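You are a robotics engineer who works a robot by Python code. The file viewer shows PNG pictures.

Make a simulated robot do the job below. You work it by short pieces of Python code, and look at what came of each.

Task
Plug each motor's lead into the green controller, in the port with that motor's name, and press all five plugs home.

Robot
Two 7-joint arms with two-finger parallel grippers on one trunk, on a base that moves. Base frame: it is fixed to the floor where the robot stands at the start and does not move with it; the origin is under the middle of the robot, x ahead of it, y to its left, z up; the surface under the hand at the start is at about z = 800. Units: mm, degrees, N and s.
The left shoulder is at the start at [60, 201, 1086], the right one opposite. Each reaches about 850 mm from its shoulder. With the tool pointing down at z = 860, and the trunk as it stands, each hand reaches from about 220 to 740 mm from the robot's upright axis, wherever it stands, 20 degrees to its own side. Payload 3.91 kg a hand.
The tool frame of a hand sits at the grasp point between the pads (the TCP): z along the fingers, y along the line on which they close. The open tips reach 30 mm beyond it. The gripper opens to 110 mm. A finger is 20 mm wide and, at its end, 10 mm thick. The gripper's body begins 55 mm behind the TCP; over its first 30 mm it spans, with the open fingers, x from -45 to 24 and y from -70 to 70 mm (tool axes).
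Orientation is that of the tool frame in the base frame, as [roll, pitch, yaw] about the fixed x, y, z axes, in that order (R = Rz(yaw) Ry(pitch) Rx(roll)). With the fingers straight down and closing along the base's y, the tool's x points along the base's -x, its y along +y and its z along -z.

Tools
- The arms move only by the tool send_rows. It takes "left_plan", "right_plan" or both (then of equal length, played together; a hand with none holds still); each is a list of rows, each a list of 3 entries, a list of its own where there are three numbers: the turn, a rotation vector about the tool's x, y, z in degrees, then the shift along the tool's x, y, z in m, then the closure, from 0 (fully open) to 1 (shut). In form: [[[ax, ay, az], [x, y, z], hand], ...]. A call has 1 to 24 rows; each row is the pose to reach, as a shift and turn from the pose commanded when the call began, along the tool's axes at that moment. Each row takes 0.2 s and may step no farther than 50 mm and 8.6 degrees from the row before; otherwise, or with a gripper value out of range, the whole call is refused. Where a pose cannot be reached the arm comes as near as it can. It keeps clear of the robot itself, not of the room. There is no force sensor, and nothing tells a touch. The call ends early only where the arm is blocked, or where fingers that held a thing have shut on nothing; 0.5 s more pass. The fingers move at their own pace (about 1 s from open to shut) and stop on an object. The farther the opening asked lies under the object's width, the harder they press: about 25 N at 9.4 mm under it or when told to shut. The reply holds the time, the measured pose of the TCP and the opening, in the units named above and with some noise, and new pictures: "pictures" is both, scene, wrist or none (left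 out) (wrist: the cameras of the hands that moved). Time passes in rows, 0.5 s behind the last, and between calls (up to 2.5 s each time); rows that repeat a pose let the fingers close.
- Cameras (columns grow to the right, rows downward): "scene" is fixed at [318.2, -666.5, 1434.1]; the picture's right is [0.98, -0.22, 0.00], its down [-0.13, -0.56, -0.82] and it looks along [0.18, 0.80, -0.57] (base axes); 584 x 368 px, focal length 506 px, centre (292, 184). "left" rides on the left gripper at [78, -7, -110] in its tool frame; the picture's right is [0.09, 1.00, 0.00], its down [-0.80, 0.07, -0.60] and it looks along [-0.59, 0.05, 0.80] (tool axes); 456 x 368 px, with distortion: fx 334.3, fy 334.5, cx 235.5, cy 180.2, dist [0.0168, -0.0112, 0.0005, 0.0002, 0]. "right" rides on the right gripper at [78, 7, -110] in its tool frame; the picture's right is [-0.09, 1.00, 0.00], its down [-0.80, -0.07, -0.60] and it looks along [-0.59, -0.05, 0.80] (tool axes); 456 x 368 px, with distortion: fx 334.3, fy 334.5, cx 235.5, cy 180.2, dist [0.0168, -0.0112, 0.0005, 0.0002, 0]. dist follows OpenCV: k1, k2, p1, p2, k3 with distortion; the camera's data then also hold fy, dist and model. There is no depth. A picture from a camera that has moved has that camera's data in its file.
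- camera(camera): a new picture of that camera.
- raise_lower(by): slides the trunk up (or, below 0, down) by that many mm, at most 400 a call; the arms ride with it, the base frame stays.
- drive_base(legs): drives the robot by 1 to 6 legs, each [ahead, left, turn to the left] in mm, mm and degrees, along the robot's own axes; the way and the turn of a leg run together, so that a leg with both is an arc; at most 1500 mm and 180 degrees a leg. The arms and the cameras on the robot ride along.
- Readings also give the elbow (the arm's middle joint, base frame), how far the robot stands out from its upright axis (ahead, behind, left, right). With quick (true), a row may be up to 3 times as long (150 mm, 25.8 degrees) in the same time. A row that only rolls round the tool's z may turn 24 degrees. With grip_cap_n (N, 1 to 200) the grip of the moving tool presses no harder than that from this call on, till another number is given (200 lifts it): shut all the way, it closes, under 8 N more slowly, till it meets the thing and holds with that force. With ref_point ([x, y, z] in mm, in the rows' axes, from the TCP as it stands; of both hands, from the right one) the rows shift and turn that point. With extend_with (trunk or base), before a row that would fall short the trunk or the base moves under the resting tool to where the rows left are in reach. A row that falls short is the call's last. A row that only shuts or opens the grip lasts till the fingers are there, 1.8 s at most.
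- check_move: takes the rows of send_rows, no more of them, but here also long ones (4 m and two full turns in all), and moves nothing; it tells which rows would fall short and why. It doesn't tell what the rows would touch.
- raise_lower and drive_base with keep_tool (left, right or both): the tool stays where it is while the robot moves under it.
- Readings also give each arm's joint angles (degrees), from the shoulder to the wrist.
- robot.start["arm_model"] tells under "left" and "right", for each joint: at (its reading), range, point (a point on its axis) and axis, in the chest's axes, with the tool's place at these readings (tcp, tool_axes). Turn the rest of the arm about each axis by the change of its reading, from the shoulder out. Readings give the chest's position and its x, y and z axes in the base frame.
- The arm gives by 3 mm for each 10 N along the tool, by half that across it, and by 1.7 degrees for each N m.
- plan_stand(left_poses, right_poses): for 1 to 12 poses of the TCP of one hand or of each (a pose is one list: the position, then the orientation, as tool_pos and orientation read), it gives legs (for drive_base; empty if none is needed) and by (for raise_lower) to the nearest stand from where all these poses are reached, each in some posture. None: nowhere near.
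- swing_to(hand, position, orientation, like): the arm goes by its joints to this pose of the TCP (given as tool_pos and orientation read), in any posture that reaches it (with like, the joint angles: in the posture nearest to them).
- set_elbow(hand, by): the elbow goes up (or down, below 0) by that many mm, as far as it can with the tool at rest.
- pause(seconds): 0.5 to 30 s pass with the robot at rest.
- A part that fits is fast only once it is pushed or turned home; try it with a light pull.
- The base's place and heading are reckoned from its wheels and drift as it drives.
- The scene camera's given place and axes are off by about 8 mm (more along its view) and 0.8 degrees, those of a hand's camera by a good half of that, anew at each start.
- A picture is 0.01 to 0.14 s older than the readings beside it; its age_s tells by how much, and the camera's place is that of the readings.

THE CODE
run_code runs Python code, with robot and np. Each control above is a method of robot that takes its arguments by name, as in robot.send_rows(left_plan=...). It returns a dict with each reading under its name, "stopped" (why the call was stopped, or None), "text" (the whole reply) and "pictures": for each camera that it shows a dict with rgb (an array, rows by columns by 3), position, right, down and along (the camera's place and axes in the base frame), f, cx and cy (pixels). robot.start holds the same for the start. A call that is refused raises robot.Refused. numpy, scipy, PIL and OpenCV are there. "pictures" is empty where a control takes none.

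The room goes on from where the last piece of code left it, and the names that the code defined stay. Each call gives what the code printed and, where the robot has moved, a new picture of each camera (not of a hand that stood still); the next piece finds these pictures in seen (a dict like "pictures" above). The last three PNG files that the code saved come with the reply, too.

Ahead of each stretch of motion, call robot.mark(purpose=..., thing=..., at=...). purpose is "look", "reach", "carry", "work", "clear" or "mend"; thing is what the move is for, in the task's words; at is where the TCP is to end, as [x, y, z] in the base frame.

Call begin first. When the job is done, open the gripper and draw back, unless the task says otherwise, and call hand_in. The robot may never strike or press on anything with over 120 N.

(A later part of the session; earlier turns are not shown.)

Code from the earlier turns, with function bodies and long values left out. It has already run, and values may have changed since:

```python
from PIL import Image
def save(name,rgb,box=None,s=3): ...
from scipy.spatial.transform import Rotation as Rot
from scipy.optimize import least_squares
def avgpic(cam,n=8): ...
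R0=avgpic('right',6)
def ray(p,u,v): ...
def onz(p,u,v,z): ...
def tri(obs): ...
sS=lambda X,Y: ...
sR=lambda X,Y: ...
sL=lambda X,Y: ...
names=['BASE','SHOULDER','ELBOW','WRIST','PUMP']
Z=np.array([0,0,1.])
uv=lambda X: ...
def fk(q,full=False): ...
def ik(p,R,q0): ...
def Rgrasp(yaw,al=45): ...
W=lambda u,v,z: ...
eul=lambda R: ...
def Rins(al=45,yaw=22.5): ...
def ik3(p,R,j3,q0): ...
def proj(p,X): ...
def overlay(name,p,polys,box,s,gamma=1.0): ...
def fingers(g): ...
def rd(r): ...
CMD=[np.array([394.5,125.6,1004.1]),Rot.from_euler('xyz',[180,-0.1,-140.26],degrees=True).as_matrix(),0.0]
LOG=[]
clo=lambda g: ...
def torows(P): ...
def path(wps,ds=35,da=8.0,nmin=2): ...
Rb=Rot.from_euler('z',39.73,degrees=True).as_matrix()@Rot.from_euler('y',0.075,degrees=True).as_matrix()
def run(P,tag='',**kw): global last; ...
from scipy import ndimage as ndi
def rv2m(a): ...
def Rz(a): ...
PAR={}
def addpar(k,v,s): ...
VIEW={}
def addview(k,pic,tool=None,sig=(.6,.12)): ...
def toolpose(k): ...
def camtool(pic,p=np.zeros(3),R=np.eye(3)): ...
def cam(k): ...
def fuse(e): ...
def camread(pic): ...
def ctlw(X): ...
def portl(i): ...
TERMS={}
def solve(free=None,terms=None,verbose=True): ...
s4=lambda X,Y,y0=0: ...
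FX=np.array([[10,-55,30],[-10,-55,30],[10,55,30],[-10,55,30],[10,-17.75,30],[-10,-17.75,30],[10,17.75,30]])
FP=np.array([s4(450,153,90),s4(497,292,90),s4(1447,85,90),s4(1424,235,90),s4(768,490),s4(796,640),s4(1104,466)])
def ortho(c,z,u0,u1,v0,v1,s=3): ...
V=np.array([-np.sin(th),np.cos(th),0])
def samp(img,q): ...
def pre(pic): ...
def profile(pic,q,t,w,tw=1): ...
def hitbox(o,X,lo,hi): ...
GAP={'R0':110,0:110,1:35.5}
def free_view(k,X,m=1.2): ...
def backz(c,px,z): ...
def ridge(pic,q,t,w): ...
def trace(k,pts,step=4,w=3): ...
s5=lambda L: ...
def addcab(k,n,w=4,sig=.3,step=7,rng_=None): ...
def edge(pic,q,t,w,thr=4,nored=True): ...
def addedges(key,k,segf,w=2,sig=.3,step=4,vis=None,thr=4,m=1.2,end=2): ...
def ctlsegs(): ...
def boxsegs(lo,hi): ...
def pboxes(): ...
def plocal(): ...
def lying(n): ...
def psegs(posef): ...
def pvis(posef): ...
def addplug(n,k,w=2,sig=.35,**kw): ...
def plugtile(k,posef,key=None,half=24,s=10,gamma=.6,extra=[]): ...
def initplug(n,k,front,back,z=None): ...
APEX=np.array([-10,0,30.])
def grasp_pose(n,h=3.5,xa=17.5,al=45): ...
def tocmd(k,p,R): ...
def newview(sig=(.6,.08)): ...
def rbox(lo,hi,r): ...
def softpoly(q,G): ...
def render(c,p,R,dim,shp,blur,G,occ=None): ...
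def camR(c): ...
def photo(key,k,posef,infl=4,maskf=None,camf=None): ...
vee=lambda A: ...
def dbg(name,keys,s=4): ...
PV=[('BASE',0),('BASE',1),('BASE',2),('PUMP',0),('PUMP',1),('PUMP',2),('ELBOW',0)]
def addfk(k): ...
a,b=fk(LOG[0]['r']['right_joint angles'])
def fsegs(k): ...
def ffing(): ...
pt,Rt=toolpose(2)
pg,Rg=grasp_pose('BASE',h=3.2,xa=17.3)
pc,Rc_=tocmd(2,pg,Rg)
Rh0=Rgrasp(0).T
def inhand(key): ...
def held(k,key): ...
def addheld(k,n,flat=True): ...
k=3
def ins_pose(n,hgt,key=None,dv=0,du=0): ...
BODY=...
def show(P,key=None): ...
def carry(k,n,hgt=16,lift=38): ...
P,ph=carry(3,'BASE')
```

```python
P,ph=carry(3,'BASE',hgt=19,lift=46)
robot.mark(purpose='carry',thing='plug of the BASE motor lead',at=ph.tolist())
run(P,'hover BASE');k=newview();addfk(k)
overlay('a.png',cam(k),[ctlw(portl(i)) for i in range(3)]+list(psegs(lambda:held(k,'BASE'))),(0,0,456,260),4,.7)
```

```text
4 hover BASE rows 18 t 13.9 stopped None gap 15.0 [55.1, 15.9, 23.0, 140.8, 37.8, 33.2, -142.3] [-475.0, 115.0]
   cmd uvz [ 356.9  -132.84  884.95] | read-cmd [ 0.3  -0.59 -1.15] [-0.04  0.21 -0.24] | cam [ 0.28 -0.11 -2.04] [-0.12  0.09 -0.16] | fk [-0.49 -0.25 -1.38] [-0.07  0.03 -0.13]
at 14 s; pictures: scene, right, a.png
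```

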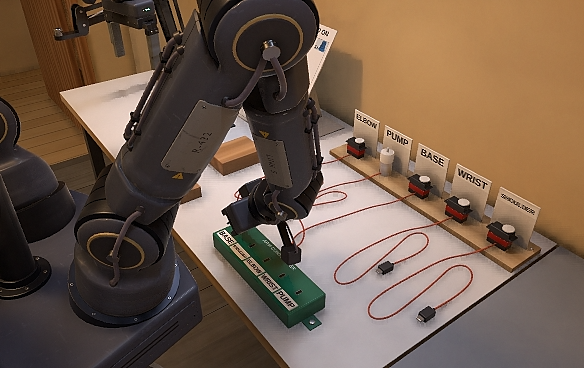

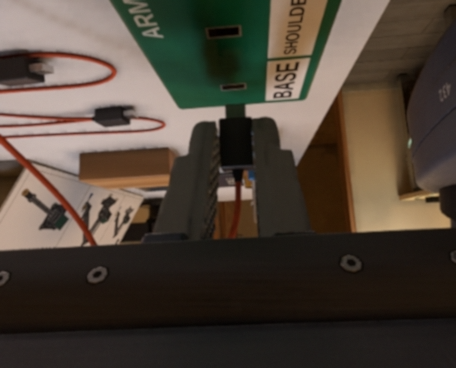

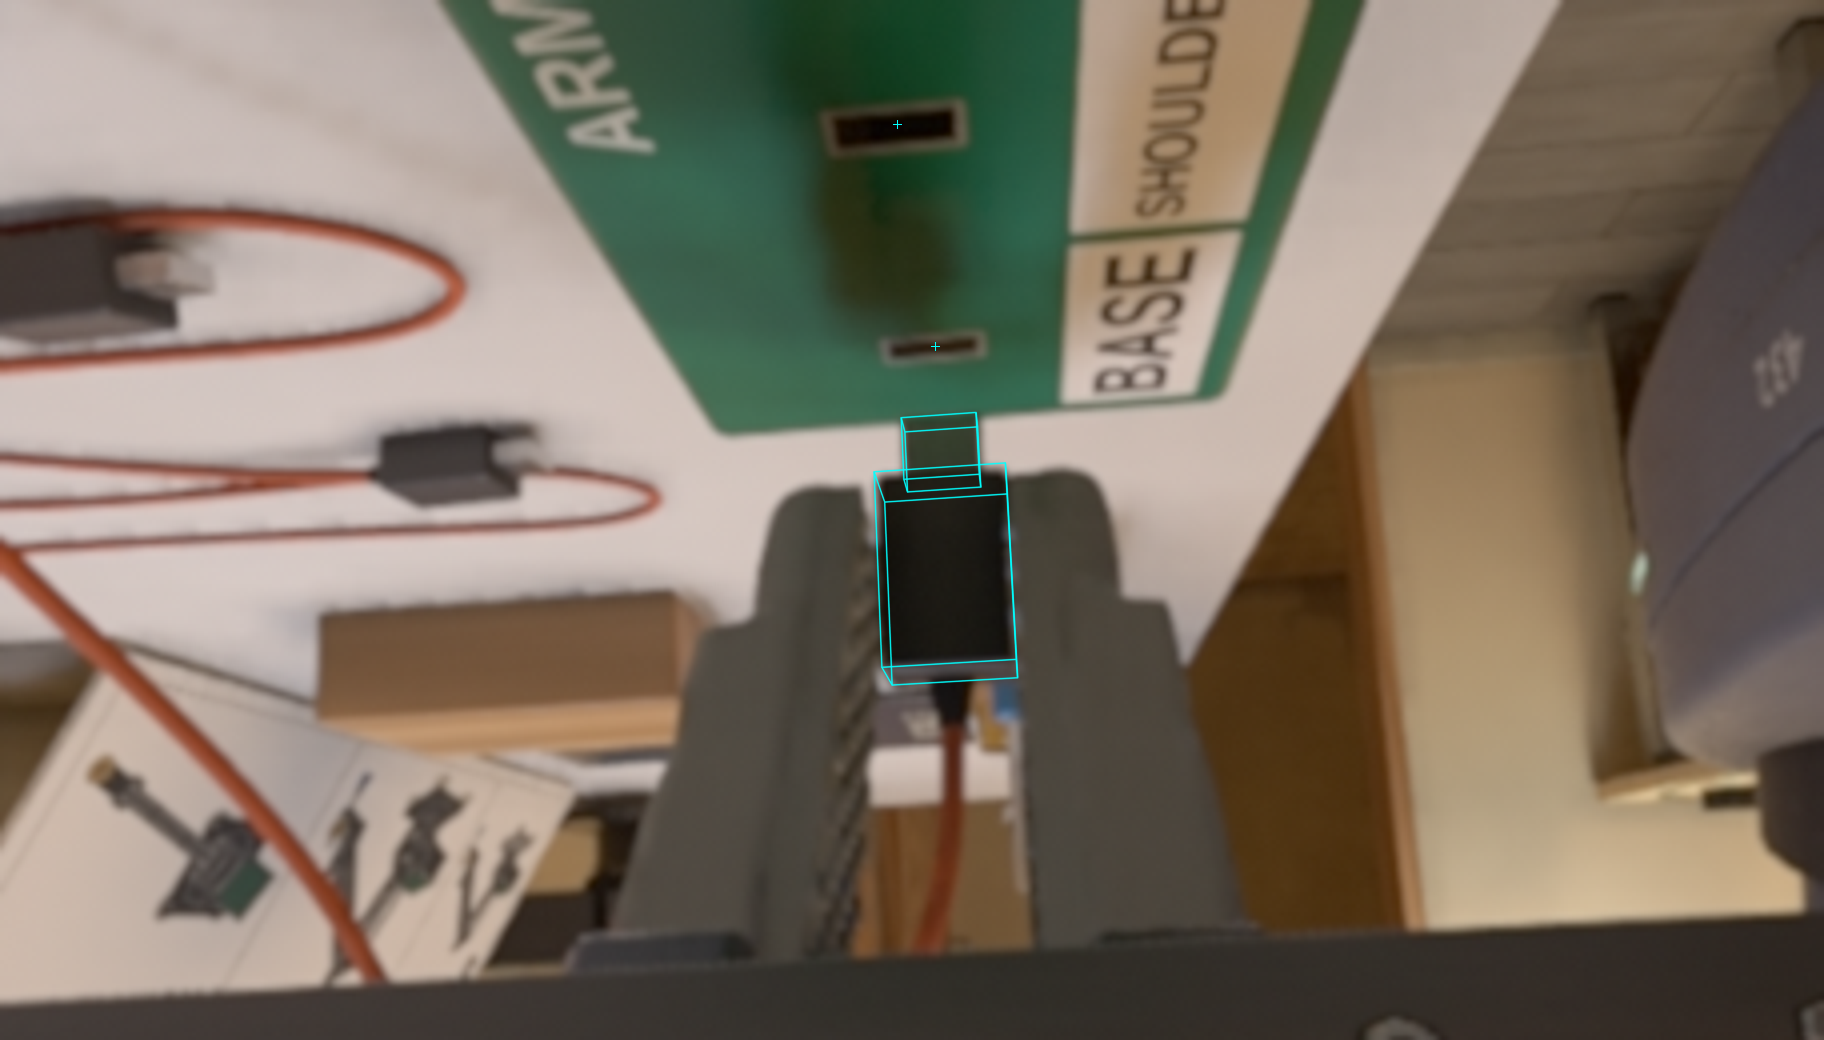

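```python
PSZ=np.array([5.2,2.4,6.4,3.6])
def portfit(k,i,fitsize=False,maskf=None):
    c=cam(k);o=portl(i);rect=lambda a,b:proj(c,ctlw(o+np.array([[a,b,0],[-a,b,0],[-a,-b,0],[a,-b,0]])))
    q=rect(*PSZ[2:]);x0,y0=np.floor(q.min(0)-4).astype(int);x1,y1=np.ceil(q.max(0)+5).astype(int)
    if min(x0,y0)<-3 or x1>459: return None
    x0=max(x0,0);y0=max(y0,0);x1=min(x1,456)
    G=np.stack(np.meshgrid(np.arange(x0-.25,x1-.5,.5),np.arange(y0-.25,y1-.5,.5)),-1);I=np.asarray(c['rgb'],float)[y0:y1,x0:x1];yy,xx=np.mgrid[y0:y1,x0:x1]
    ok=np.ones(xx.shape,bool) if maskf is None else maskf(xx,yy)
    def f(t):
        sz=t[2:] if fitsize else PSZ
        M=np.array([softpoly(rect(*sz[:2])+t[:2],G),softpoly(rect(*sz[2:])+t[:2],G)]);M=ndi.gaussian_filter(M,(0,1.64,1.64),mode='nearest').reshape(2,y1-y0,2,x1-x0,2).mean((2,4))
        A=np.c_[M[0][ok],M[1][ok],np.ones(ok.sum()),(xx-xx.mean())[ok],(yy-yy.mean())[ok]];return (A@np.linalg.lstsq(A,I[ok],rcond=None)[0]-I[ok]).ravel()
    t0=np.r_[0,0,PSZ] if fitsize else np.zeros(2)
    r=least_squares(f,t0,jac=lambda t:np.array([(f(t+.03*e)-f(t-.03*e))/.06 for e in np.eye(len(t))]).T)
    print('  port',k,names[i],r.x,round(r.fun.std(),1));return proj(c,ctlw(o))[0]+r.x[:2]
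def addports(k,I,sig=.12,**kw):
    Q=[(i,portfit(k,i,**kw)) for i in I];Q=[(i,q) for i,q in Q if q is not None];E=np.array([q for i,q in Q])
    TERMS['port',k]=lambda:(proj(cam(k),ctlw([portl(i) for i,q in Q]))-E)/sig
portfit(4,1,True);portfit(4,0,True);portfit(1,2,True)
def gapsegs():
    a,b,h=PAR['lab'];return ctlw([[x,portl(i+.5)[1],0] for i in range(4) for x in (a+1.5,b-1.5)]).reshape(-1,2,3)
def addgaps(k,I,sig=.25):
    c=cam(k);E=[];J=[]
    for i in I:
        a,b=proj(c,gapsegs()[i]);t=(b-a)/np.linalg.norm(b-a)
        for f in (0.02,.08,.92,.98):
            q=a+(b-a)*f
            if not(4<q[1]<220 and 4<q[0]<451): continue
            s,n,P=profile(VIEW[k]['pic'],q,t,2.5,.5);y=ndi.gaussian_filter1d(P[:,0],4);j=y.argmin()
            if 3<j<len(s)-4: E.append(q+n*(s[j]+.05*(y[j-1]-y[j+1])/(y[j-1]-2*y[j]+y[j+1])));J.append(i)
    E=np.array(E)
    def f():
        S=gapsegs()[J];c=cam(k);a=proj(c,S[:,0]);t=proj(c,S[:,1])-a;d=E-a;return (t[:,0]*d[:,1]-t[:,1]*d[:,0])/np.linalg.norm(t,axis=1)/sig
    if J: TERMS['gap',k]=f
def offset(k,n,key=None):
    p,R=held(k,key or n);Rc_=Rz(PAR['ctl'][3]);tip=p-R[:,0]*PAR['dim'][3]
    d=Rc_.T@(tip-ctlw(portl(names.index(n)))[0]);print('tongue tip - port (u,v,z)',d,'tilt',uv(vee(R@(Rins(45,PAR['ctl'][3]+180)@Rh0).T)));return d
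addports(1,range(5),.15);addports('R0',range(5),.2);addports(4,[0,1]);addgaps(4,[0]);addgaps(1,[1,2,3],.4)
addedges('ctl',4,ctlsegs,w=2,step=10)
for n in ('P','E'): addcab(4,n,2,sig=.5,step=10)
for it in range(2):
    photo(('h','BASE'),4,lambda:held(4,'BASE'));photo(('pl','PUMP'),4,lambda:lying('PUMP'));photo(('pl','ELBOW'),4,lambda:lying('ELBOW'))
    solve(verbose=['he','zt','ctl','pitch','dim',('v',4),('h','BASE'),'fko'] if it else False);offset(4,'BASE')
dbg('a.png',[(('h','BASE'),4),(('pl','PUMP'),4),(('pl','ELBOW'),4)])
```

```text
port 4 SHOULDER [-0.6   1.19  5.31  2.32  6.54  3.36] 4.3
  port 4 BASE [-0.54  0.38  5.24  1.98  6.63  3.67] 4.7
  port 1 ELBOW [-0.09 -0.04  5.1   2.07  6.75  3.82] 1.9
  port 1 BASE [-0.32 -0.3 ] 5.0
  port 1 SHOULDER [-0.15  0.01] 2.4
  port 1 ELBOW [-0.09 -0.03] 2.9
  port 1 WRIST [-0.11 -0.12] 1.9
  port 1 PUMP [-0.06 -0.12] 1.3
  port R0 BASE [0.02 0.24] 2.5
  port R0 SHOULDER [-0.03  0.35] 1.8
  port R0 ELBOW [0.   0.34] 3.0
  port R0 WRIST [-0.01  0.25] 3.2
  port R0 PUMP [0.1 0.3] 5.8
  port 4 BASE [-0.53  0.37] 5.0
  port 4 SHOULDER [-0.51  1.19] 4.6
tongue tip - port (u,v,z) [-0.35 -1.07 10.15] tilt [0.06 0.5  0.06]
he [-2.12  1.    3.47  0.57  0.23 -0.23] +- [0.16 0.14 0.32 0.04 0.05 0.05]
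ctl [406.43 -37.87 834.07  23.49] +- [0.31 0.3  0.36 0.07]
pitch [45.86] +- [0.08]
zt [800.1] +- [0.39]
dim [23.34 15.39 11.23  7.83  9.02  4.23] +- [0.06 0.07 0.09 0.07 0.1  0.15]
fko [ 0.91  0.18 -0.18 -0.05  0.15 -0.06] +- [0.33 0.34 0.33 0.05 0.05 0.05]
('h', 'BASE') [-17.31   0.23   1.9    0.01  -0.31  -0.43] +- [0.2  0.06 0.31 0.37 0.38 0.14]
('v', 4) [ 0.2  -0.46  0.26  0.02  0.12  0.01] +- [0.28 0.34 0.3  0.05 0.05 0.05]
{'fing': 0.85, ('port', 'R0'): 0.56, ('port', 'S'): 0.44, ('port', 1): 0.99, ('cab', 1, 'B'): 0.47, ('cab', 1, 'P'): 0.32, ('cab', 'R0', 'P'): 0.29, ('cab', 'L0', 'B'): 0.17, ('cab', 'L0', 'P'): 0.19, ('cab', 'L0', 'Pf'): 0.47, ('cab', 'L0', 'E'): 0.26, ('cab', 'L0', 'Ef'): 0.3, ('cab', 'S', 'B'): 0.44, ('cab', 'S', 'P'): 0.27, ('cab', 'S', 'Pf'): 1.02, ('cab', 'S', 'E'): 0.27, ('cab', 'S', 'Ef'): 1.09, ('ctl', 1): 0.52, ('ctl', 'R0'): 0.29, ('ctl', 'S'): 0.32, ('cab', 2, 'B'): 0.45, ('cab', 2, 'P'): 0.3, (('pl', 'BASE'), 0): 0.89, (('pl', 'BASE'), 1): 0.63, (('pl', 'BASE'), 2): 0.95, (('pl', 'PUMP'), 0): 0.92, (('pl', 'PUMP'), 1): 1.01, (('pl', 'PUMP'), 2): 1.11, (('pl', 'ELBOW'), 0): 0.85, ('fk', 0): 0.57, ('fk', 1): 0.61, ('fk', 2): 0.61, ('fe', 0): 0.35, ('fe', 2): 0.62, ('fk', 3): 0.31, ('flat', 'BASE'): 1.01, ('cab', 3, 'B'): 0.37, ('cab', 3, 'P'): 0.18, (('h', 'BASE'), 3): 0.94, (('pl', 'PUMP'), 3): 1.11, ('fk', 4): 0.5, ('port', 4): 1.54, ('gap', 4): 1.84, ('gap', 1): 0.48, ('ctl', 4): 0.6, ('cab', 4, 'P'): 0.22, ('cab', 4, 'E'): 0.57, (('h', 'BASE'), 4): 1.18, (('pl', 'PUMP'), 4): 0.94, (('pl', 'ELBOW'), 4): 0.76}
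tongue tip - port (u,v,z) [-0.36 -1.11 10.15] tilt [0.05 0.54 0.04]
[np.float64(4.4), np.float64(3.1), np.float64(3.5)]
at 14 s; pictures: a.png
```

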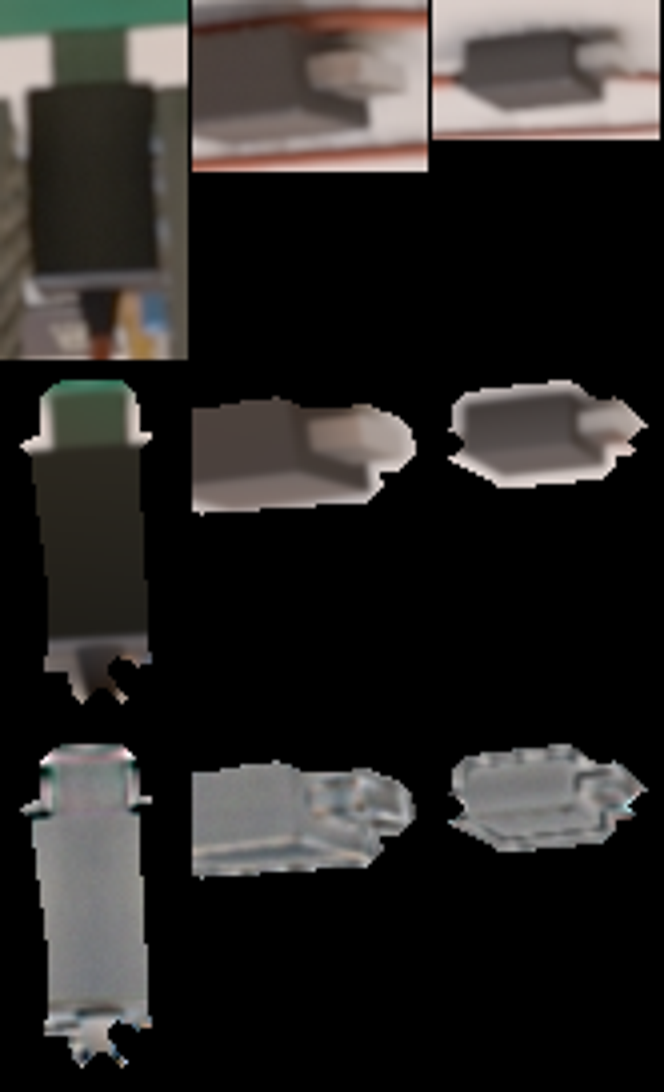

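```python
pic=avgpic('right',6);print(pic['position'],LOG[4]['pic']['position'],seen['right']['position'])
d=pic['rgb']-LOG[4]['pic']['rgb'];print(d.std(),abs(d).max())
old=VIEW[4]['pic'];VIEW[4]['pic']=pic;portfit(4,0);portfit(4,1);VIEW[4]['pic']=old;portfit(4,0);portfit(4,1)
for k in range(5): print(k,uv(toolpose(k)[0]-LOG[k]['cmd'][0]),uv(vee(toolpose(k)[1]@LOG[k]['cmd'][1].T)))
print(TERMS['port',4](),TERMS['gap',4]())
```

```text
[ 427.1 -102.7  906.4] [ 427.1 -102.7  906.4] [ 427.1 -102.7  906.4]
0.4837101102438323 2.6666666666666856
  port 4 BASE [-0.06  0.21] 4.8
  port 4 SHOULDER [-0.    0.29] 4.8
  port 4 BASE [-0.07  0.21] 4.8
  port 4 SHOULDER [-0.   0.3] 4.8
0 [ 0.51 -0.4   0.24] [ 0.03  0.04 -0.03]
1 [ 0.67 -0.38 -1.6 ] [ 0.05  0.17 -0.32]
2 [ 0.05  0.19 -0.8 ] [ 0.09  0.25 -0.15]
3 [ 0.18  0.3  -0.4 ] [-0.16  0.03  0.15]
4 [ 0.29 -0.85 -1.33] [-0.01  0.24 -0.19]
[[ 0.55 -1.74]
 [ 0.33 -2.46]] [1.76 1.89 1.8  1.9 ]
at 14 s; pictures: none, as the robot has not moved
```

```python
pc,Rc_=tocmd(4,*ins_pose('BASE',7.8+0.8))
robot.mark(purpose='carry',thing='plug of the BASE motor lead',at=pc.tolist())
run(path([(pc,Rc_,1)],ds=6),'mouth BASE');k=newview();addfk(k)
addpar('labz',0,.3)
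def ctlsegs():
    a,b,h=PAR['lab'];z=PAR['labz'][0];L=[]
    for i in range(5):
        v=portl(i)[1];L+=[[[a,v-h,z],[a,v+h,z]],[[b,v-h,z],[b,v+h,z]]]
    return ctlw(np.reshape(L,(-1,3))).reshape(-1,2,3)
def gapsegs():
    a,b,h=PAR['lab'];return ctlw([[x,portl(i+.5)[1],PAR['labz'][0]] for i in range(4) for x in (a+1.5,b-1.5)]).reshape(-1,2,3)
def vterms(k): return [t for t in TERMS if isinstance(t,tuple) and t[1]==k]
for it in range(2):
    addports(k,[1]);addgaps(k,[0]);addedges('ctl',k,ctlsegs,w=2.5,step=10)
    for n in ('P','E'): addcab(k,n,2,sig=.5,step=10)
    solve(free=[('v',k)],terms=vterms(k),verbose=False)
photo(('h','BASE'),k,lambda k=k:held(k,'BASE'));photo(('pl','PUMP'),k,lambda:lying('PUMP'));photo(('pl','ELBOW'),k,lambda:lying('ELBOW'))
solve(verbose=False);print(PAR['labz'],PAR['h','BASE'],PAR['ctl'],PAR['pitch']);offset(4,'BASE');offset(k,'BASE')
overlay('a.png',cam(k),[ctlw(portl(i)) for i in range(3)]+list(psegs(lambda:held(k,'BASE'))),(190,70,290,190),10,.7)
save('b.png',255*(LOG[-1]['pic']['rgb']/255)**.6,(190,70,290,190),10)
```

```text
5 mouth BASE rows 2 t 14.8 stopped None gap 15.0 [56.0, 18.2, 23.4, 141.2, 39.2, 30.7, -145.3] [-475.0, 115.0]
   cmd uvz [ 356.87 -131.7   875.59] | read-cmd [-0.69  0.46 -0.09] [ 0.1   0.11 -0.13] | cam [-0.05 -1.71 -0.96] [-0.01  0.01 -0.14] | fk [-0.91 -0.43 -0.64] [ 0.04 -0.03 -0.19]
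  port 5 SHOULDER [0.57 1.25] 4.5
  port 5 SHOULDER [-0.02  0.52] 4.6
[-0.37] [-17.21   0.24   2.01  -0.    -0.58  -0.38] [406.49 -37.82 834.2   23.51] [45.86]
tongue tip - port (u,v,z) [-0.4  -1.09 10.02] tilt [0.28 0.44 0.01]
tongue tip - port (u,v,z) [-0.37 -0.16  1.42] tilt [ 0.36 -0.22 -0.01]
at 15 s; pictures: scene, right, a.png, b.png
```

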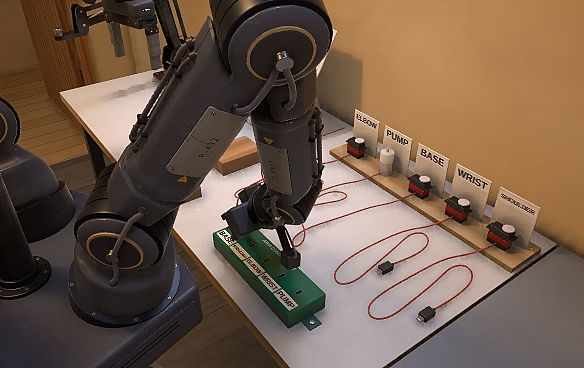

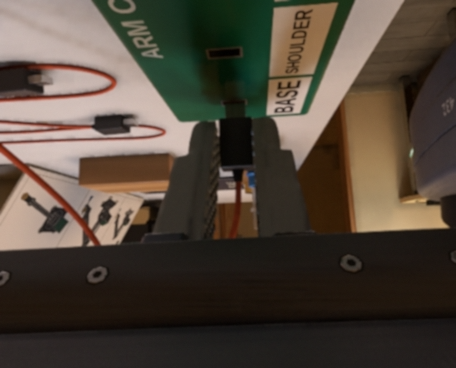

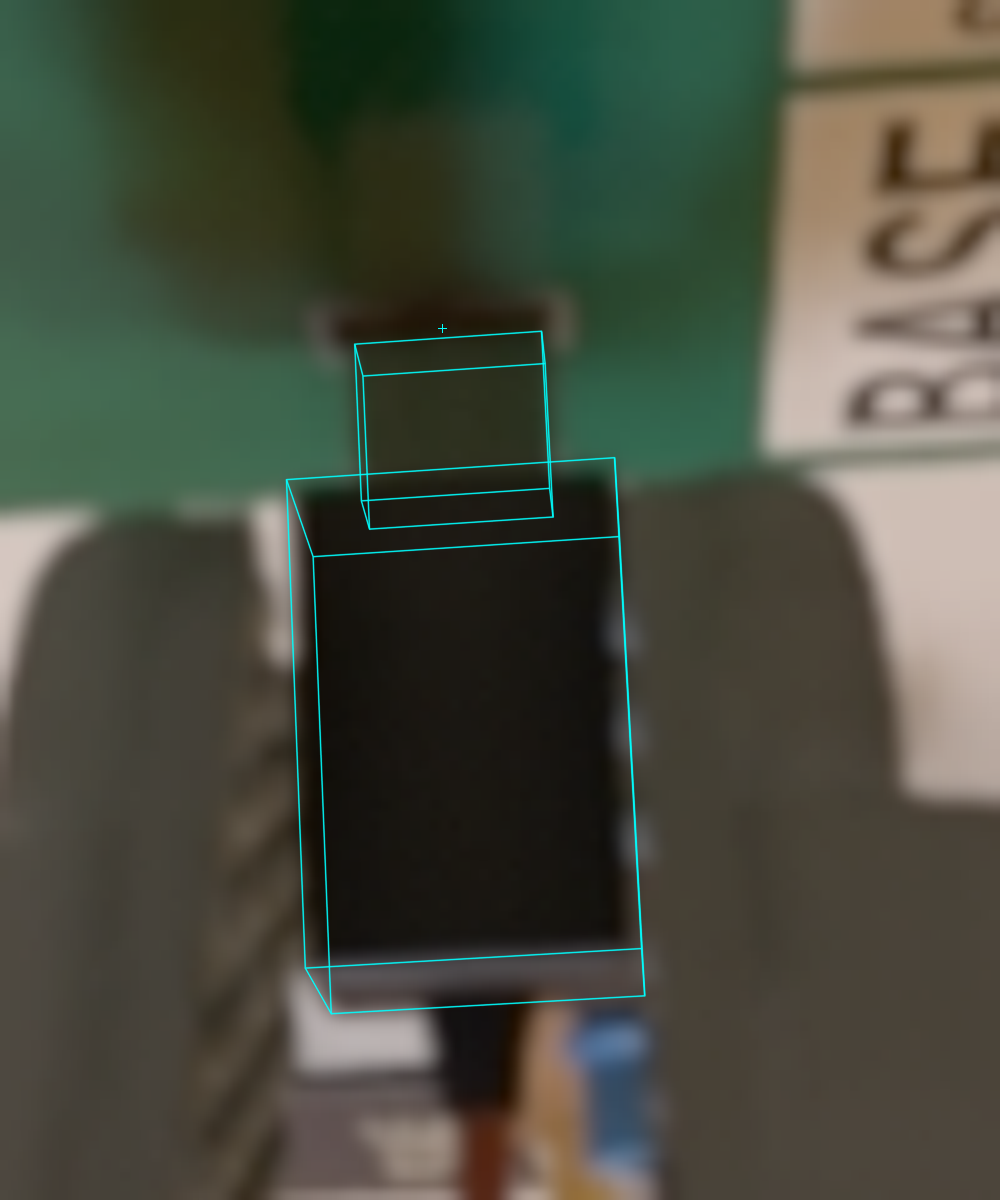

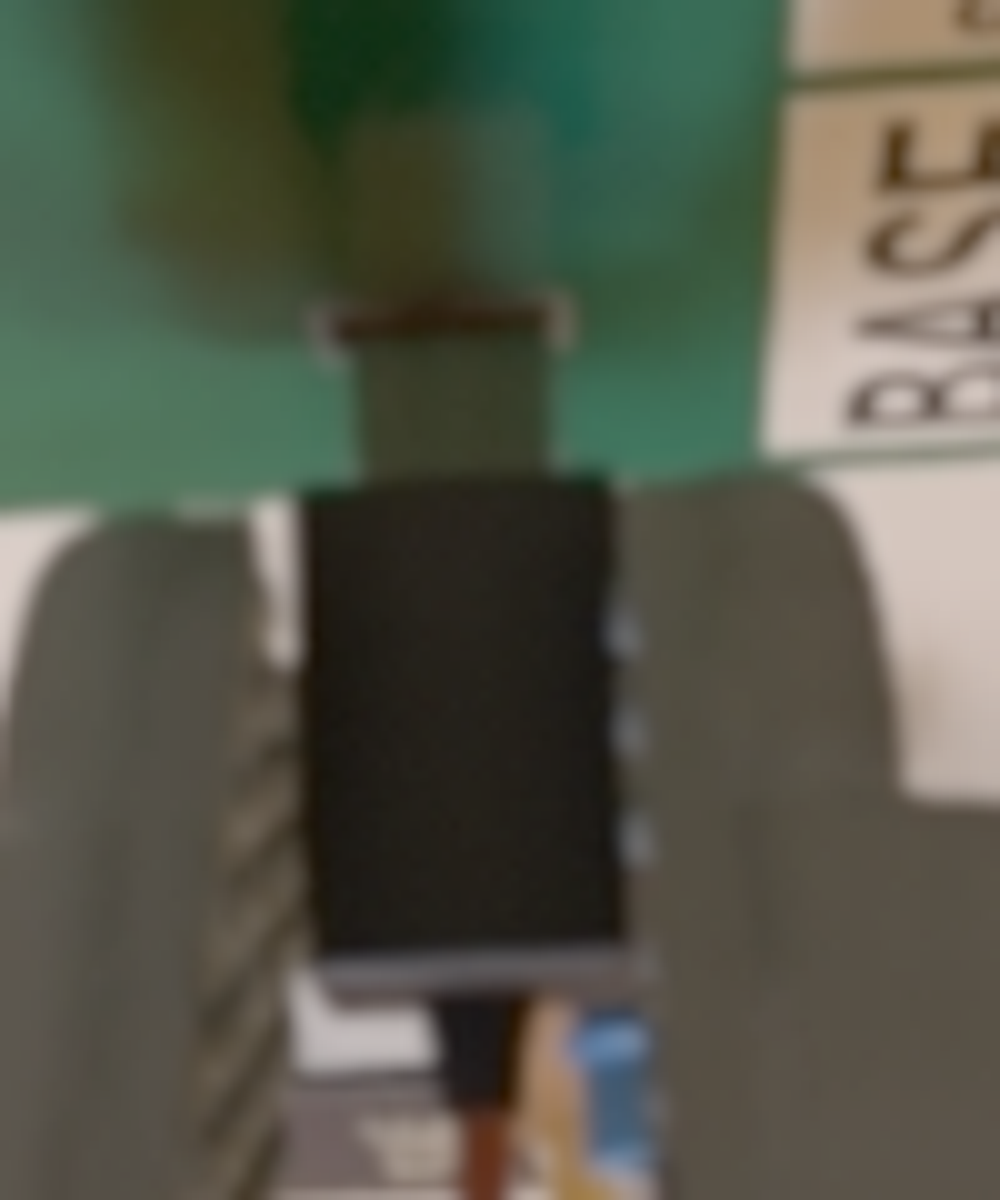

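```python
def measure(k,n,ports,gaps,cabs=(),plug=True,full=False,w=2.5):
    for it in range(2):
        if ports: addports(k,ports)
        addedges('ctl',k,ctlsegs,w=w if it==0 else 1.5,step=10)
        if it: addgaps(k,gaps)
        for c in cabs: addcab(k,c,2.5,sig=.5,step=10)
        solve(free=[('v',k)],terms=vterms(k),verbose=False)
    key=n
    if plug:
        key=(n,k);addpar(('h',key),PAR['h',n],[1.5,.15,.1,.1,.6,.3])
        for it in range(2):
            photo(('h',key),k,lambda:held(k,key));solve(free=[('h',key)],terms=[(('h',key),k)],verbose=False)
        TERMS.pop((('h',key),k));print('plug shift in hand',PAR['h',key]-PAR['h',n])
    if full: solve(free=[p for p in PAR if not(p[0]=='h' and isinstance(p[1],tuple))],verbose=False)
    print('true-cmd',uv(toolpose(k)[0]-LOG[k]['cmd'][0]),uv(vee(toolpose(k)[1]@LOG[k]['cmd'][1].T)));d=offset(k,n)
    overlay('a.png',cam(k),[ctlw(portl(i)) for i in range(5)]+list(psegs(lambda:held(k,key))),(185,60,295,190),6,.6)
    a=np.array(Image.open('a.png'));save('a.png',255*(LOG[k]['pic']['rgb']/255)**.6,(185,60,295,190),6)
    Image.fromarray(np.hstack([a,np.array(Image.open('a.png'))])).save('a.png');return d
P=[tocmd(5,*ins_pose('BASE',h,du=.1))+(1,) for h in (8.3,7,5.2,3.2)]
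robot.mark(purpose='work',thing='plug of the BASE motor lead',at=P[-1][0].tolist())
run(P,'enter BASE');k=newview();measure(k,'BASE',[1],[0],('P','E'))
```

```text
6 enter BASE rows 4 t 15.8 stopped None gap 15.0 [55.5, 19.5, 23.1, 140.8, 38.6, 30.0, -144.7] [-475.0, 115.0]
   cmd uvz [ 357.5  -131.29  869.65] | read-cmd [-0.44 -0.22  2.05] [ 0.36  0.32 -0.02] | cam [ 0.58 -1.44  0.53] [ 0.09  0.25 -0.02] | fk [-0.94 -0.07  1.02] [ 0.31  0.31 -0.05]
  port 6 SHOULDER [0.19 0.3 ] 5.0
  port 6 SHOULDER [-0.05  0.02] 5.1
plug shift in hand [ 0.1   0.06 -0.01 -0.   -0.54  0.02]
true-cmd [ 0.18 -0.78  1.16] [ 0.25  0.31 -0.04]
tongue tip - port (u,v,z) [ 0.2   0.31 -2.81] tilt [0.17 0.23 0.13]
at 16 s; pictures: scene, right, a.png
```

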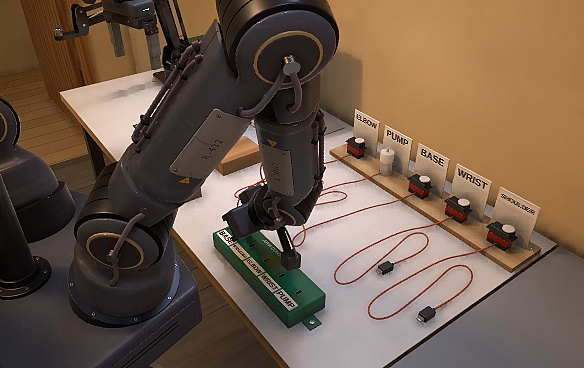

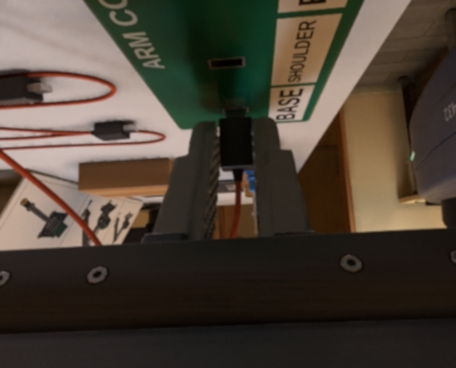

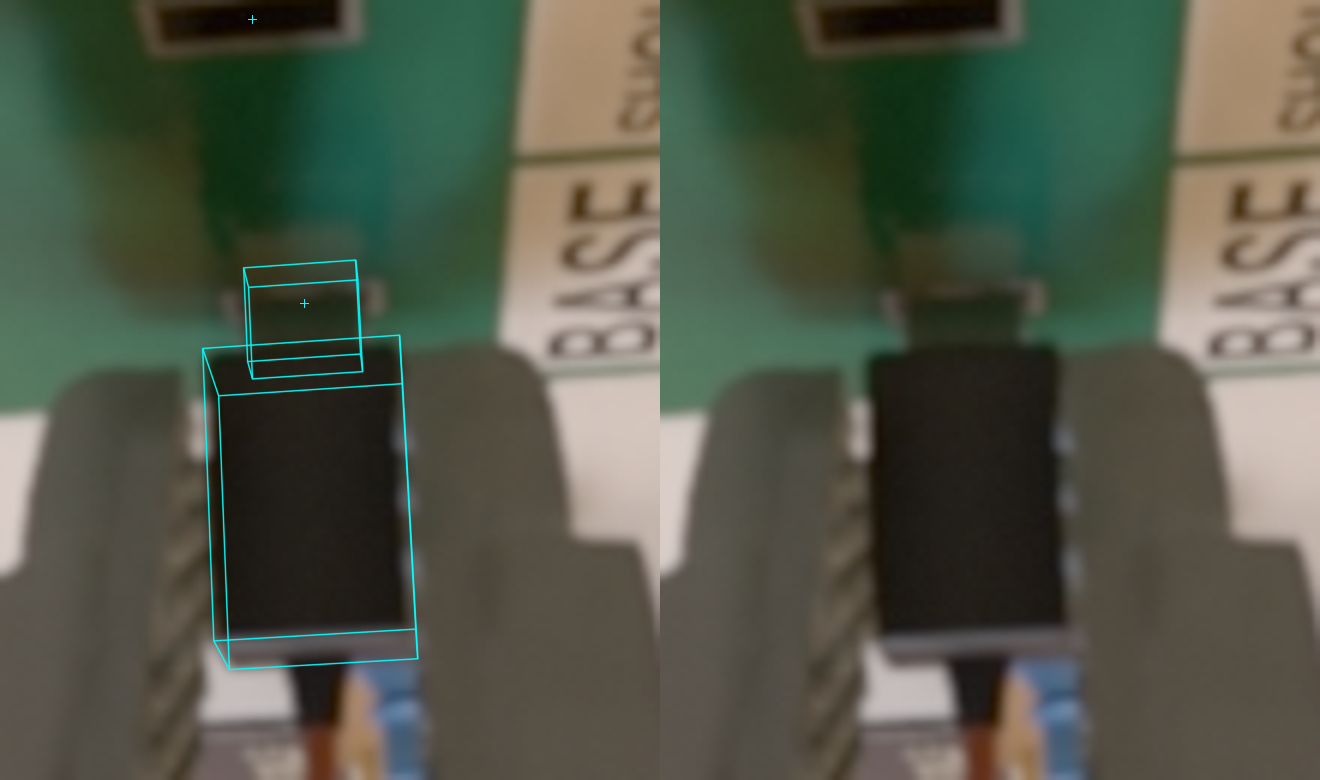

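```python
P=[tocmd(5,*ins_pose('BASE',h,dv=dv))+(1,) for h,dv in ((1.5,0),(-.3,0),(-2,0))]
robot.mark(purpose='work',thing='plug of the BASE motor lead',at=P[-1][0].tolist())
run(P,'press BASE');k=newview();measure(k,'BASE',[1],[0],('P','E'))
```

```text
7 press BASE rows 3 t 16.7 stopped None gap 15.0 [56.0, 20.7, 23.3, 140.8, 39.1, 28.9, -145.9] [-475.0, 115.0]
   cmd uvz [ 357.4  -131.29  864.45] | read-cmd [ 0.7  -0.57  3.15] [ 0.36  0.18 -0.16] | cam [-1.03 -0.51  1.84] [ 0.31  0.28 -0.12] | fk [-0.45 -0.05  1.89] [ 0.35  0.13 -0.17]
  port 7 SHOULDER [0.52 2.29] 4.2
  port 7 SHOULDER [-0.13  0.04] 4.5
plug shift in hand [ 0.13  0.04 -0.   -0.   -0.55  0.12]
true-cmd [ 0.02 -0.79  1.77] [ 0.3   0.24 -0.14]
tongue tip - port (u,v,z) [ 0.04  0.33 -7.38] tilt [0.22 0.17 0.03]
at 17 s; pictures: scene, right, a.png
```

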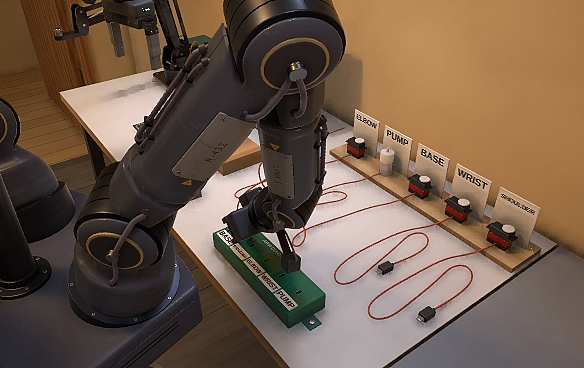

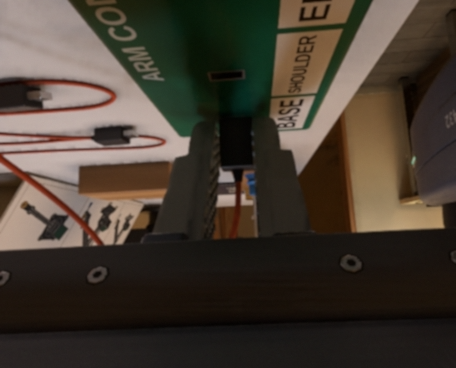

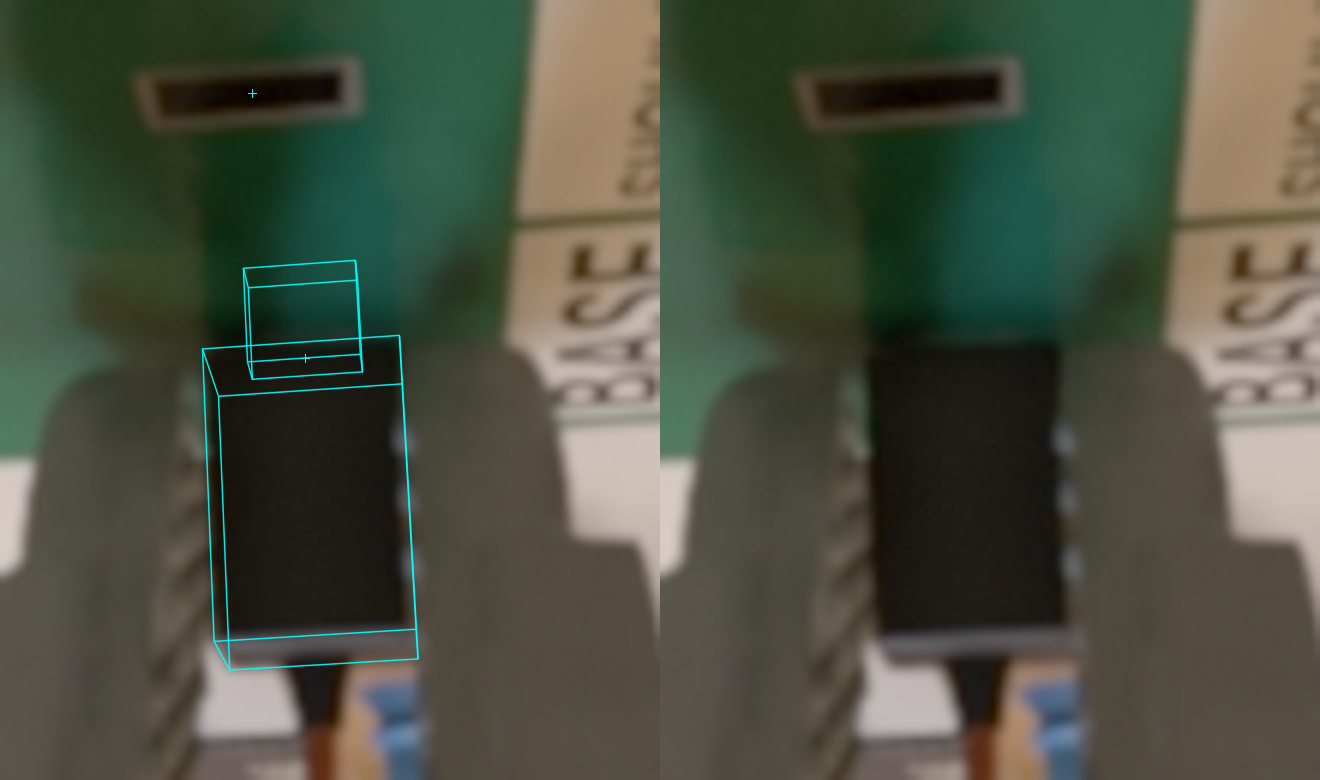

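```python
P=[tocmd(5,*ins_pose('BASE',h,dv=dv))+(1,) for h,dv in ((-3.6,0),(-5,0))]
robot.mark(purpose='work',thing='plug of the BASE motor lead',at=P[-1][0].tolist())
run(P,'home BASE');k=newview();measure(k,'BASE',[1],[0,1],('P','E'))
```

```text
8 home BASE rows 2 t 17.4 stopped None gap 15.0 [56.4, 21.2, 23.4, 140.8, 39.3, 28.7, -146.6] [-475.0, 115.0]
   cmd uvz [ 357.4  -131.29  861.45] | read-cmd [ 1.04 -1.05  2.85] [ 0.46  0.03 -0.  ] | cam [ 0.47 -2.39  2.06] [ 0.48  0.04 -0.1 ] | fk [-0.79 -0.13  3.4 ] [ 0.55  0.07 -0.14]
  port 8 SHOULDER [-2.84 -4.25] 5.0
  port 8 SHOULDER [-0.04 -0.02] 4.6
plug shift in hand [ 0.12  0.04 -0.   -0.   -0.5   0.1 ]
true-cmd [-0.05 -1.03  3.78] [ 0.47  0.11 -0.06]
tongue tip - port (u,v,z) [ 0.03  0.21 -8.3 ] tilt [0.39 0.03 0.11]
at 17 s; pictures: scene, a.png
```

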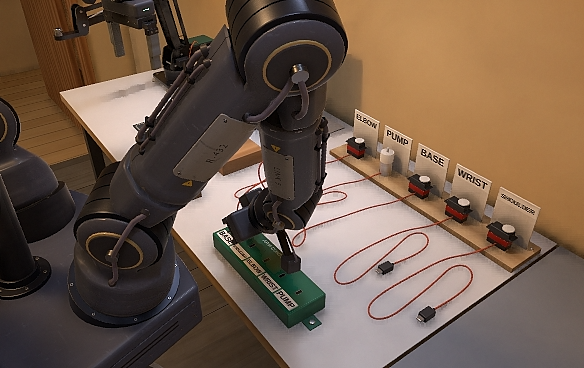

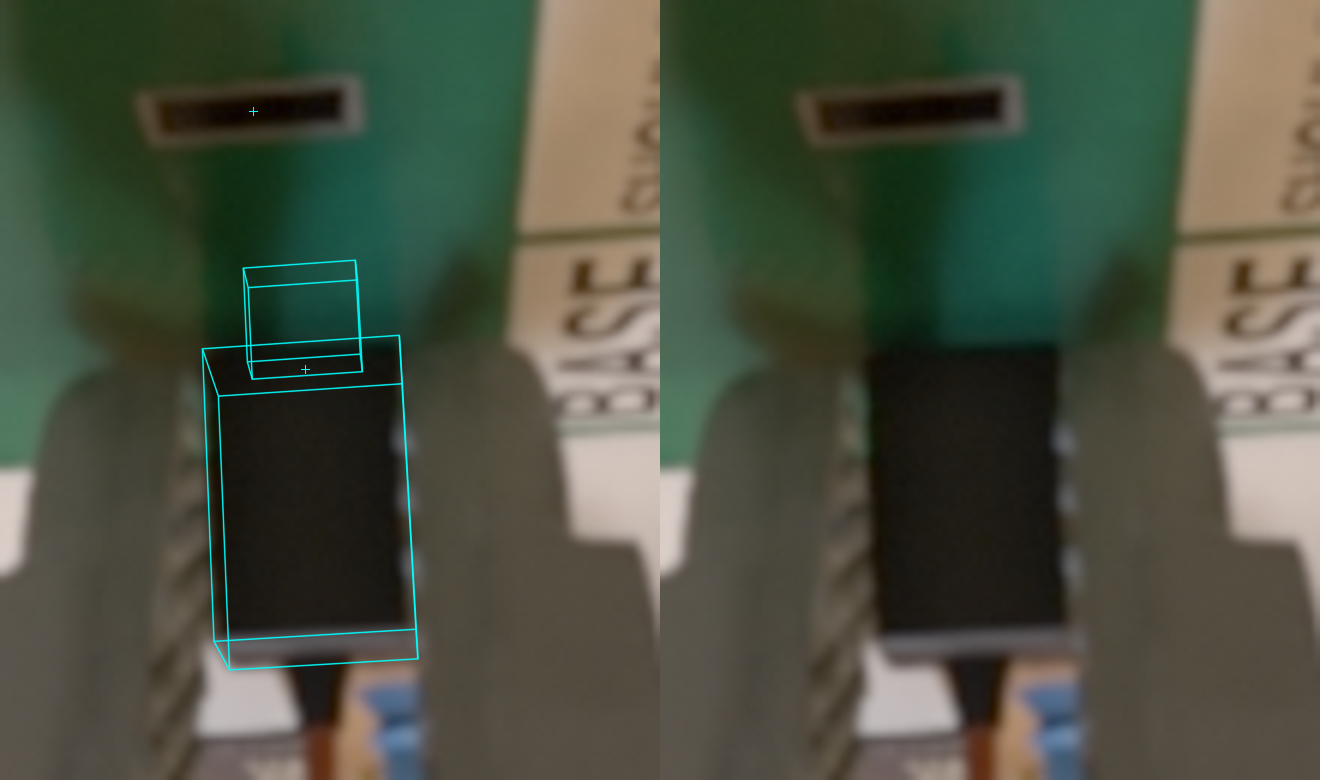

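```python
P=[tocmd(5,*ins_pose('BASE',h))+(1,) for h in (-1.5,0.7)]
robot.mark(purpose='work',thing='plug of the BASE motor lead',at=P[-1][0].tolist())
run(P,'pull BASE');k=newview();measure(k,'BASE',[1],[0,1],('P','E'))
```

```text
9 pull BASE rows 2 t 18.1 stopped None gap 15.0 [55.4, 20.4, 23.2, 141.0, 38.8, 28.4, -145.2] [-475.0, 115.0]
   cmd uvz [ 357.4  -131.29  867.15] | read-cmd [ 1.02 -0.6  -2.35] [-0.24  0.25 -0.19] | cam [-0.06 -1.46 -2.16] [-0.43  0.14 -0.11] | fk [-0.97  0.36 -0.91] [-0.25  0.12 -0.09]
  port 9 SHOULDER [-1.71 -2.84] 4.8
  port 9 SHOULDER [-0.11 -0.03] 4.6
plug shift in hand [ 0.12  0.02 -0.   -0.   -0.57  0.09]
true-cmd [ 0.02 -0.5  -1.42] [-0.36  0.24 -0.12]
tongue tip - port (u,v,z) [ 0.03  0.17 -8.17] tilt [-0.44  0.16  0.05]
at 18 s; pictures: scene, a.png
```

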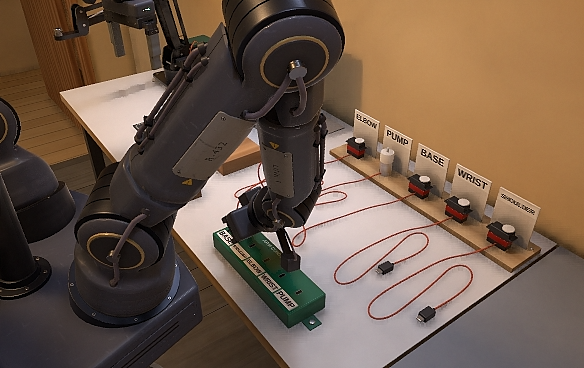

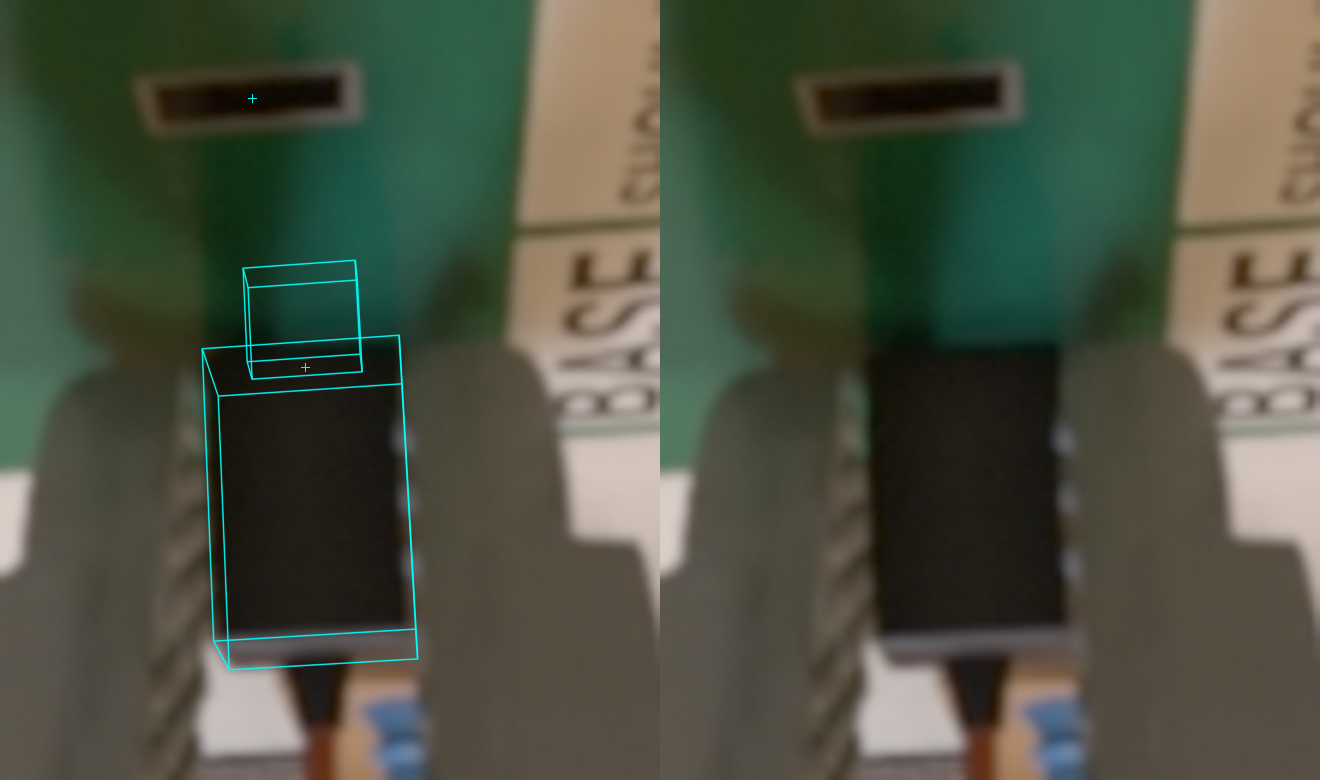

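```python
initplug('WRIST','S',sS(1082,588),sS(1145,557));initplug('SHOULDER','S',sS(1327,866),sS(1391,829))
for it in range(5):
    for n in ('WRIST','SHOULDER'):
        photo(('pl',n),'S',lambda n=n:lying(n),infl=2);T=[(('pl',n),'S')]
        if it>1: photo(('pl',n),'R0',lambda n=n:lying(n));T.append((('pl',n),'R0'))
        solve(free=[('pl',n)],terms=T,verbose=it==4)
for n in names: print(n,uv(lying(n)[0]),PAR['pl',n][2])
save('a.png',np.hstack([plugtile('S',lambda:lying(n)) for n in ('WRIST','SHOULDER')]),None,1)
def scene_now():
    c=dict(cam('S'));c['rgb']=avgpic('scene',4)['rgb'];c.pop('sp',None);return c
save('b.png',ortho(scene_now(),801.5,300,780,-470,60,2),None,1)
def leave(k,n,nxt,up=30,back=42,mid=None,hpre=15,h=2.5):
    p,R=tocmd(k,*ins_pose(n,-1.0));pg,Rg=grasp_pose(nxt,h=h);pg=pg+Z*(hpre+.9);c=clo(35)
    w=Rot.from_matrix(R.T@Rg).as_rotvec(degrees=True);old=list(CMD);CMD[:]=[p,R,c];a=p+Z*up-V*back
    m=a+(pg-a)*.7;m[2]=a[2]-2
    P=[(p,R,1),(p,R,c)]+path([(a,R@rv2m(w*.02),c)]+([(m,R@rv2m(w*.72),c)] if mid is None else [(m,R@rv2m(w*f),c) for m,f in mid])+[(pg,Rg,c)],ds=35,da=8.3);CMD[:]=old
    return P
P=leave(5,'BASE','SHOULDER');show(P);print(robot.check_move(right_plan=torows(P))['text'])
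```

```text
('pl', 'WRIST') [600.42 -76.97  20.71  -0.01   0.02   0.07] +- [0.36 0.33 1.15 0.05 0.3  0.3 ]
{(('pl', 'WRIST'), 'S'): 1.25, (('pl', 'WRIST'), 'R0'): 0.61}
('pl', 'SHOULDER') [ 627.27 -190.23   22.31   -0.01   -0.      0.03] +- [0.51 0.39 1.99 0.05 0.3  0.3 ]
{(('pl', 'SHOULDER'), 'S'): 1.08, (('pl', 'SHOULDER'), 'R0'): 0.63}
BASE [ 464.42 -178.03  805.9 ] 11.377786200954228
SHOULDER [ 497.9  -426.32  805.89] 22.310862336844025
ELBOW [451.44  -7.3  805.84] 28.81376459160565
WRIST [ 518.85 -311.82  805.89] 20.71445220244841
PUMP [470.59 -91.49 807.64] 27.232947177514895
[ 357. -131.  865.] tips z 837.0 body low [ 322. -285.  878.] wrist [ 356. -275. 1012.] 
[ 357. -131.  865.] tips z 837.0 body low [ 322. -285.  878.] wrist [ 356. -275. 1012.] 
[ 357. -145.  877.] tips z 849.0 body low [ 321. -298.  890.] wrist [ 355. -288. 1025.] 
[ 357. -173.  895.] tips z 866.0 body low [ 379. -326.  911.] wrist [ 356. -313. 1045.] 
[ 368. -204.  895.] tips z 865.0 body low [ 435. -264.  917.] wrist [ 368. -335. 1053.] 
[ 380. -227.  895.] tips z 863.0 body low [ 444. -290.  917.] wrist [ 383. -345. 1063.] 
[ 391. -244.  895.] tips z 861.0 body low [ 451. -311.  917.] wrist [ 399. -350. 1071.] 
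[ 402. -259.  895.] tips z 860.0 body low [ 458. -329.  917.] wrist [ 416. -351. 1078.] 
[ 413. -272.  895.] tips z 860.0 body low [ 465. -345.  918.] wrist [ 435. -352. 1083.] 
[ 424. -285.  895.] tips z 859.0 body low [ 472. -359.  920.] wrist [ 455. -351. 1086.] 
[ 434. -297.  895.] tips z 860.0 body low [ 479. -373.  922.] wrist [ 476. -352. 1088.] 
[ 445. -309.  894.] tips z 860.0 body low [ 536. -340.  921.] wrist [ 499. -353. 1087.] 
[ 456. -322.  894.] tips z 859.0 body low [ 546. -359.  916.] wrist [ 522. -356. 1085.] 
[ 467. -336.  894.] tips z 858.0 body low [ 556. -378.  911.] wrist [ 546. -361. 1082.] 
[ 479. -352.  893.] tips z 858.0 body low [ 565. -400.  907.] wrist [ 570. -369. 1076.] 
[ 491. -370.  889.] tips z 855.0 body low [ 574. -424.  900.] wrist [ 596. -381. 1065.] 
[ 503. -387.  879.] tips z 846.0 body low [ 582. -447.  887.] wrist [ 621. -394. 1046.] 
[ 515. -405.  865.] tips z 834.0 body low [ 590. -471.  872.] wrist [ 645. -410. 1023.] 
[ 525. -420.  853.] tips z 824.0 body low [ 596. -489.  860.] wrist [ 665. -423. 1002.] 
[ 530. -427.  847.] tips z 819.0 body low [ 599. -499.  854.] wrist [ 674. -431.  992.] 
every row is in reach
at 18 s; pictures: scene, a.png, b.png
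```

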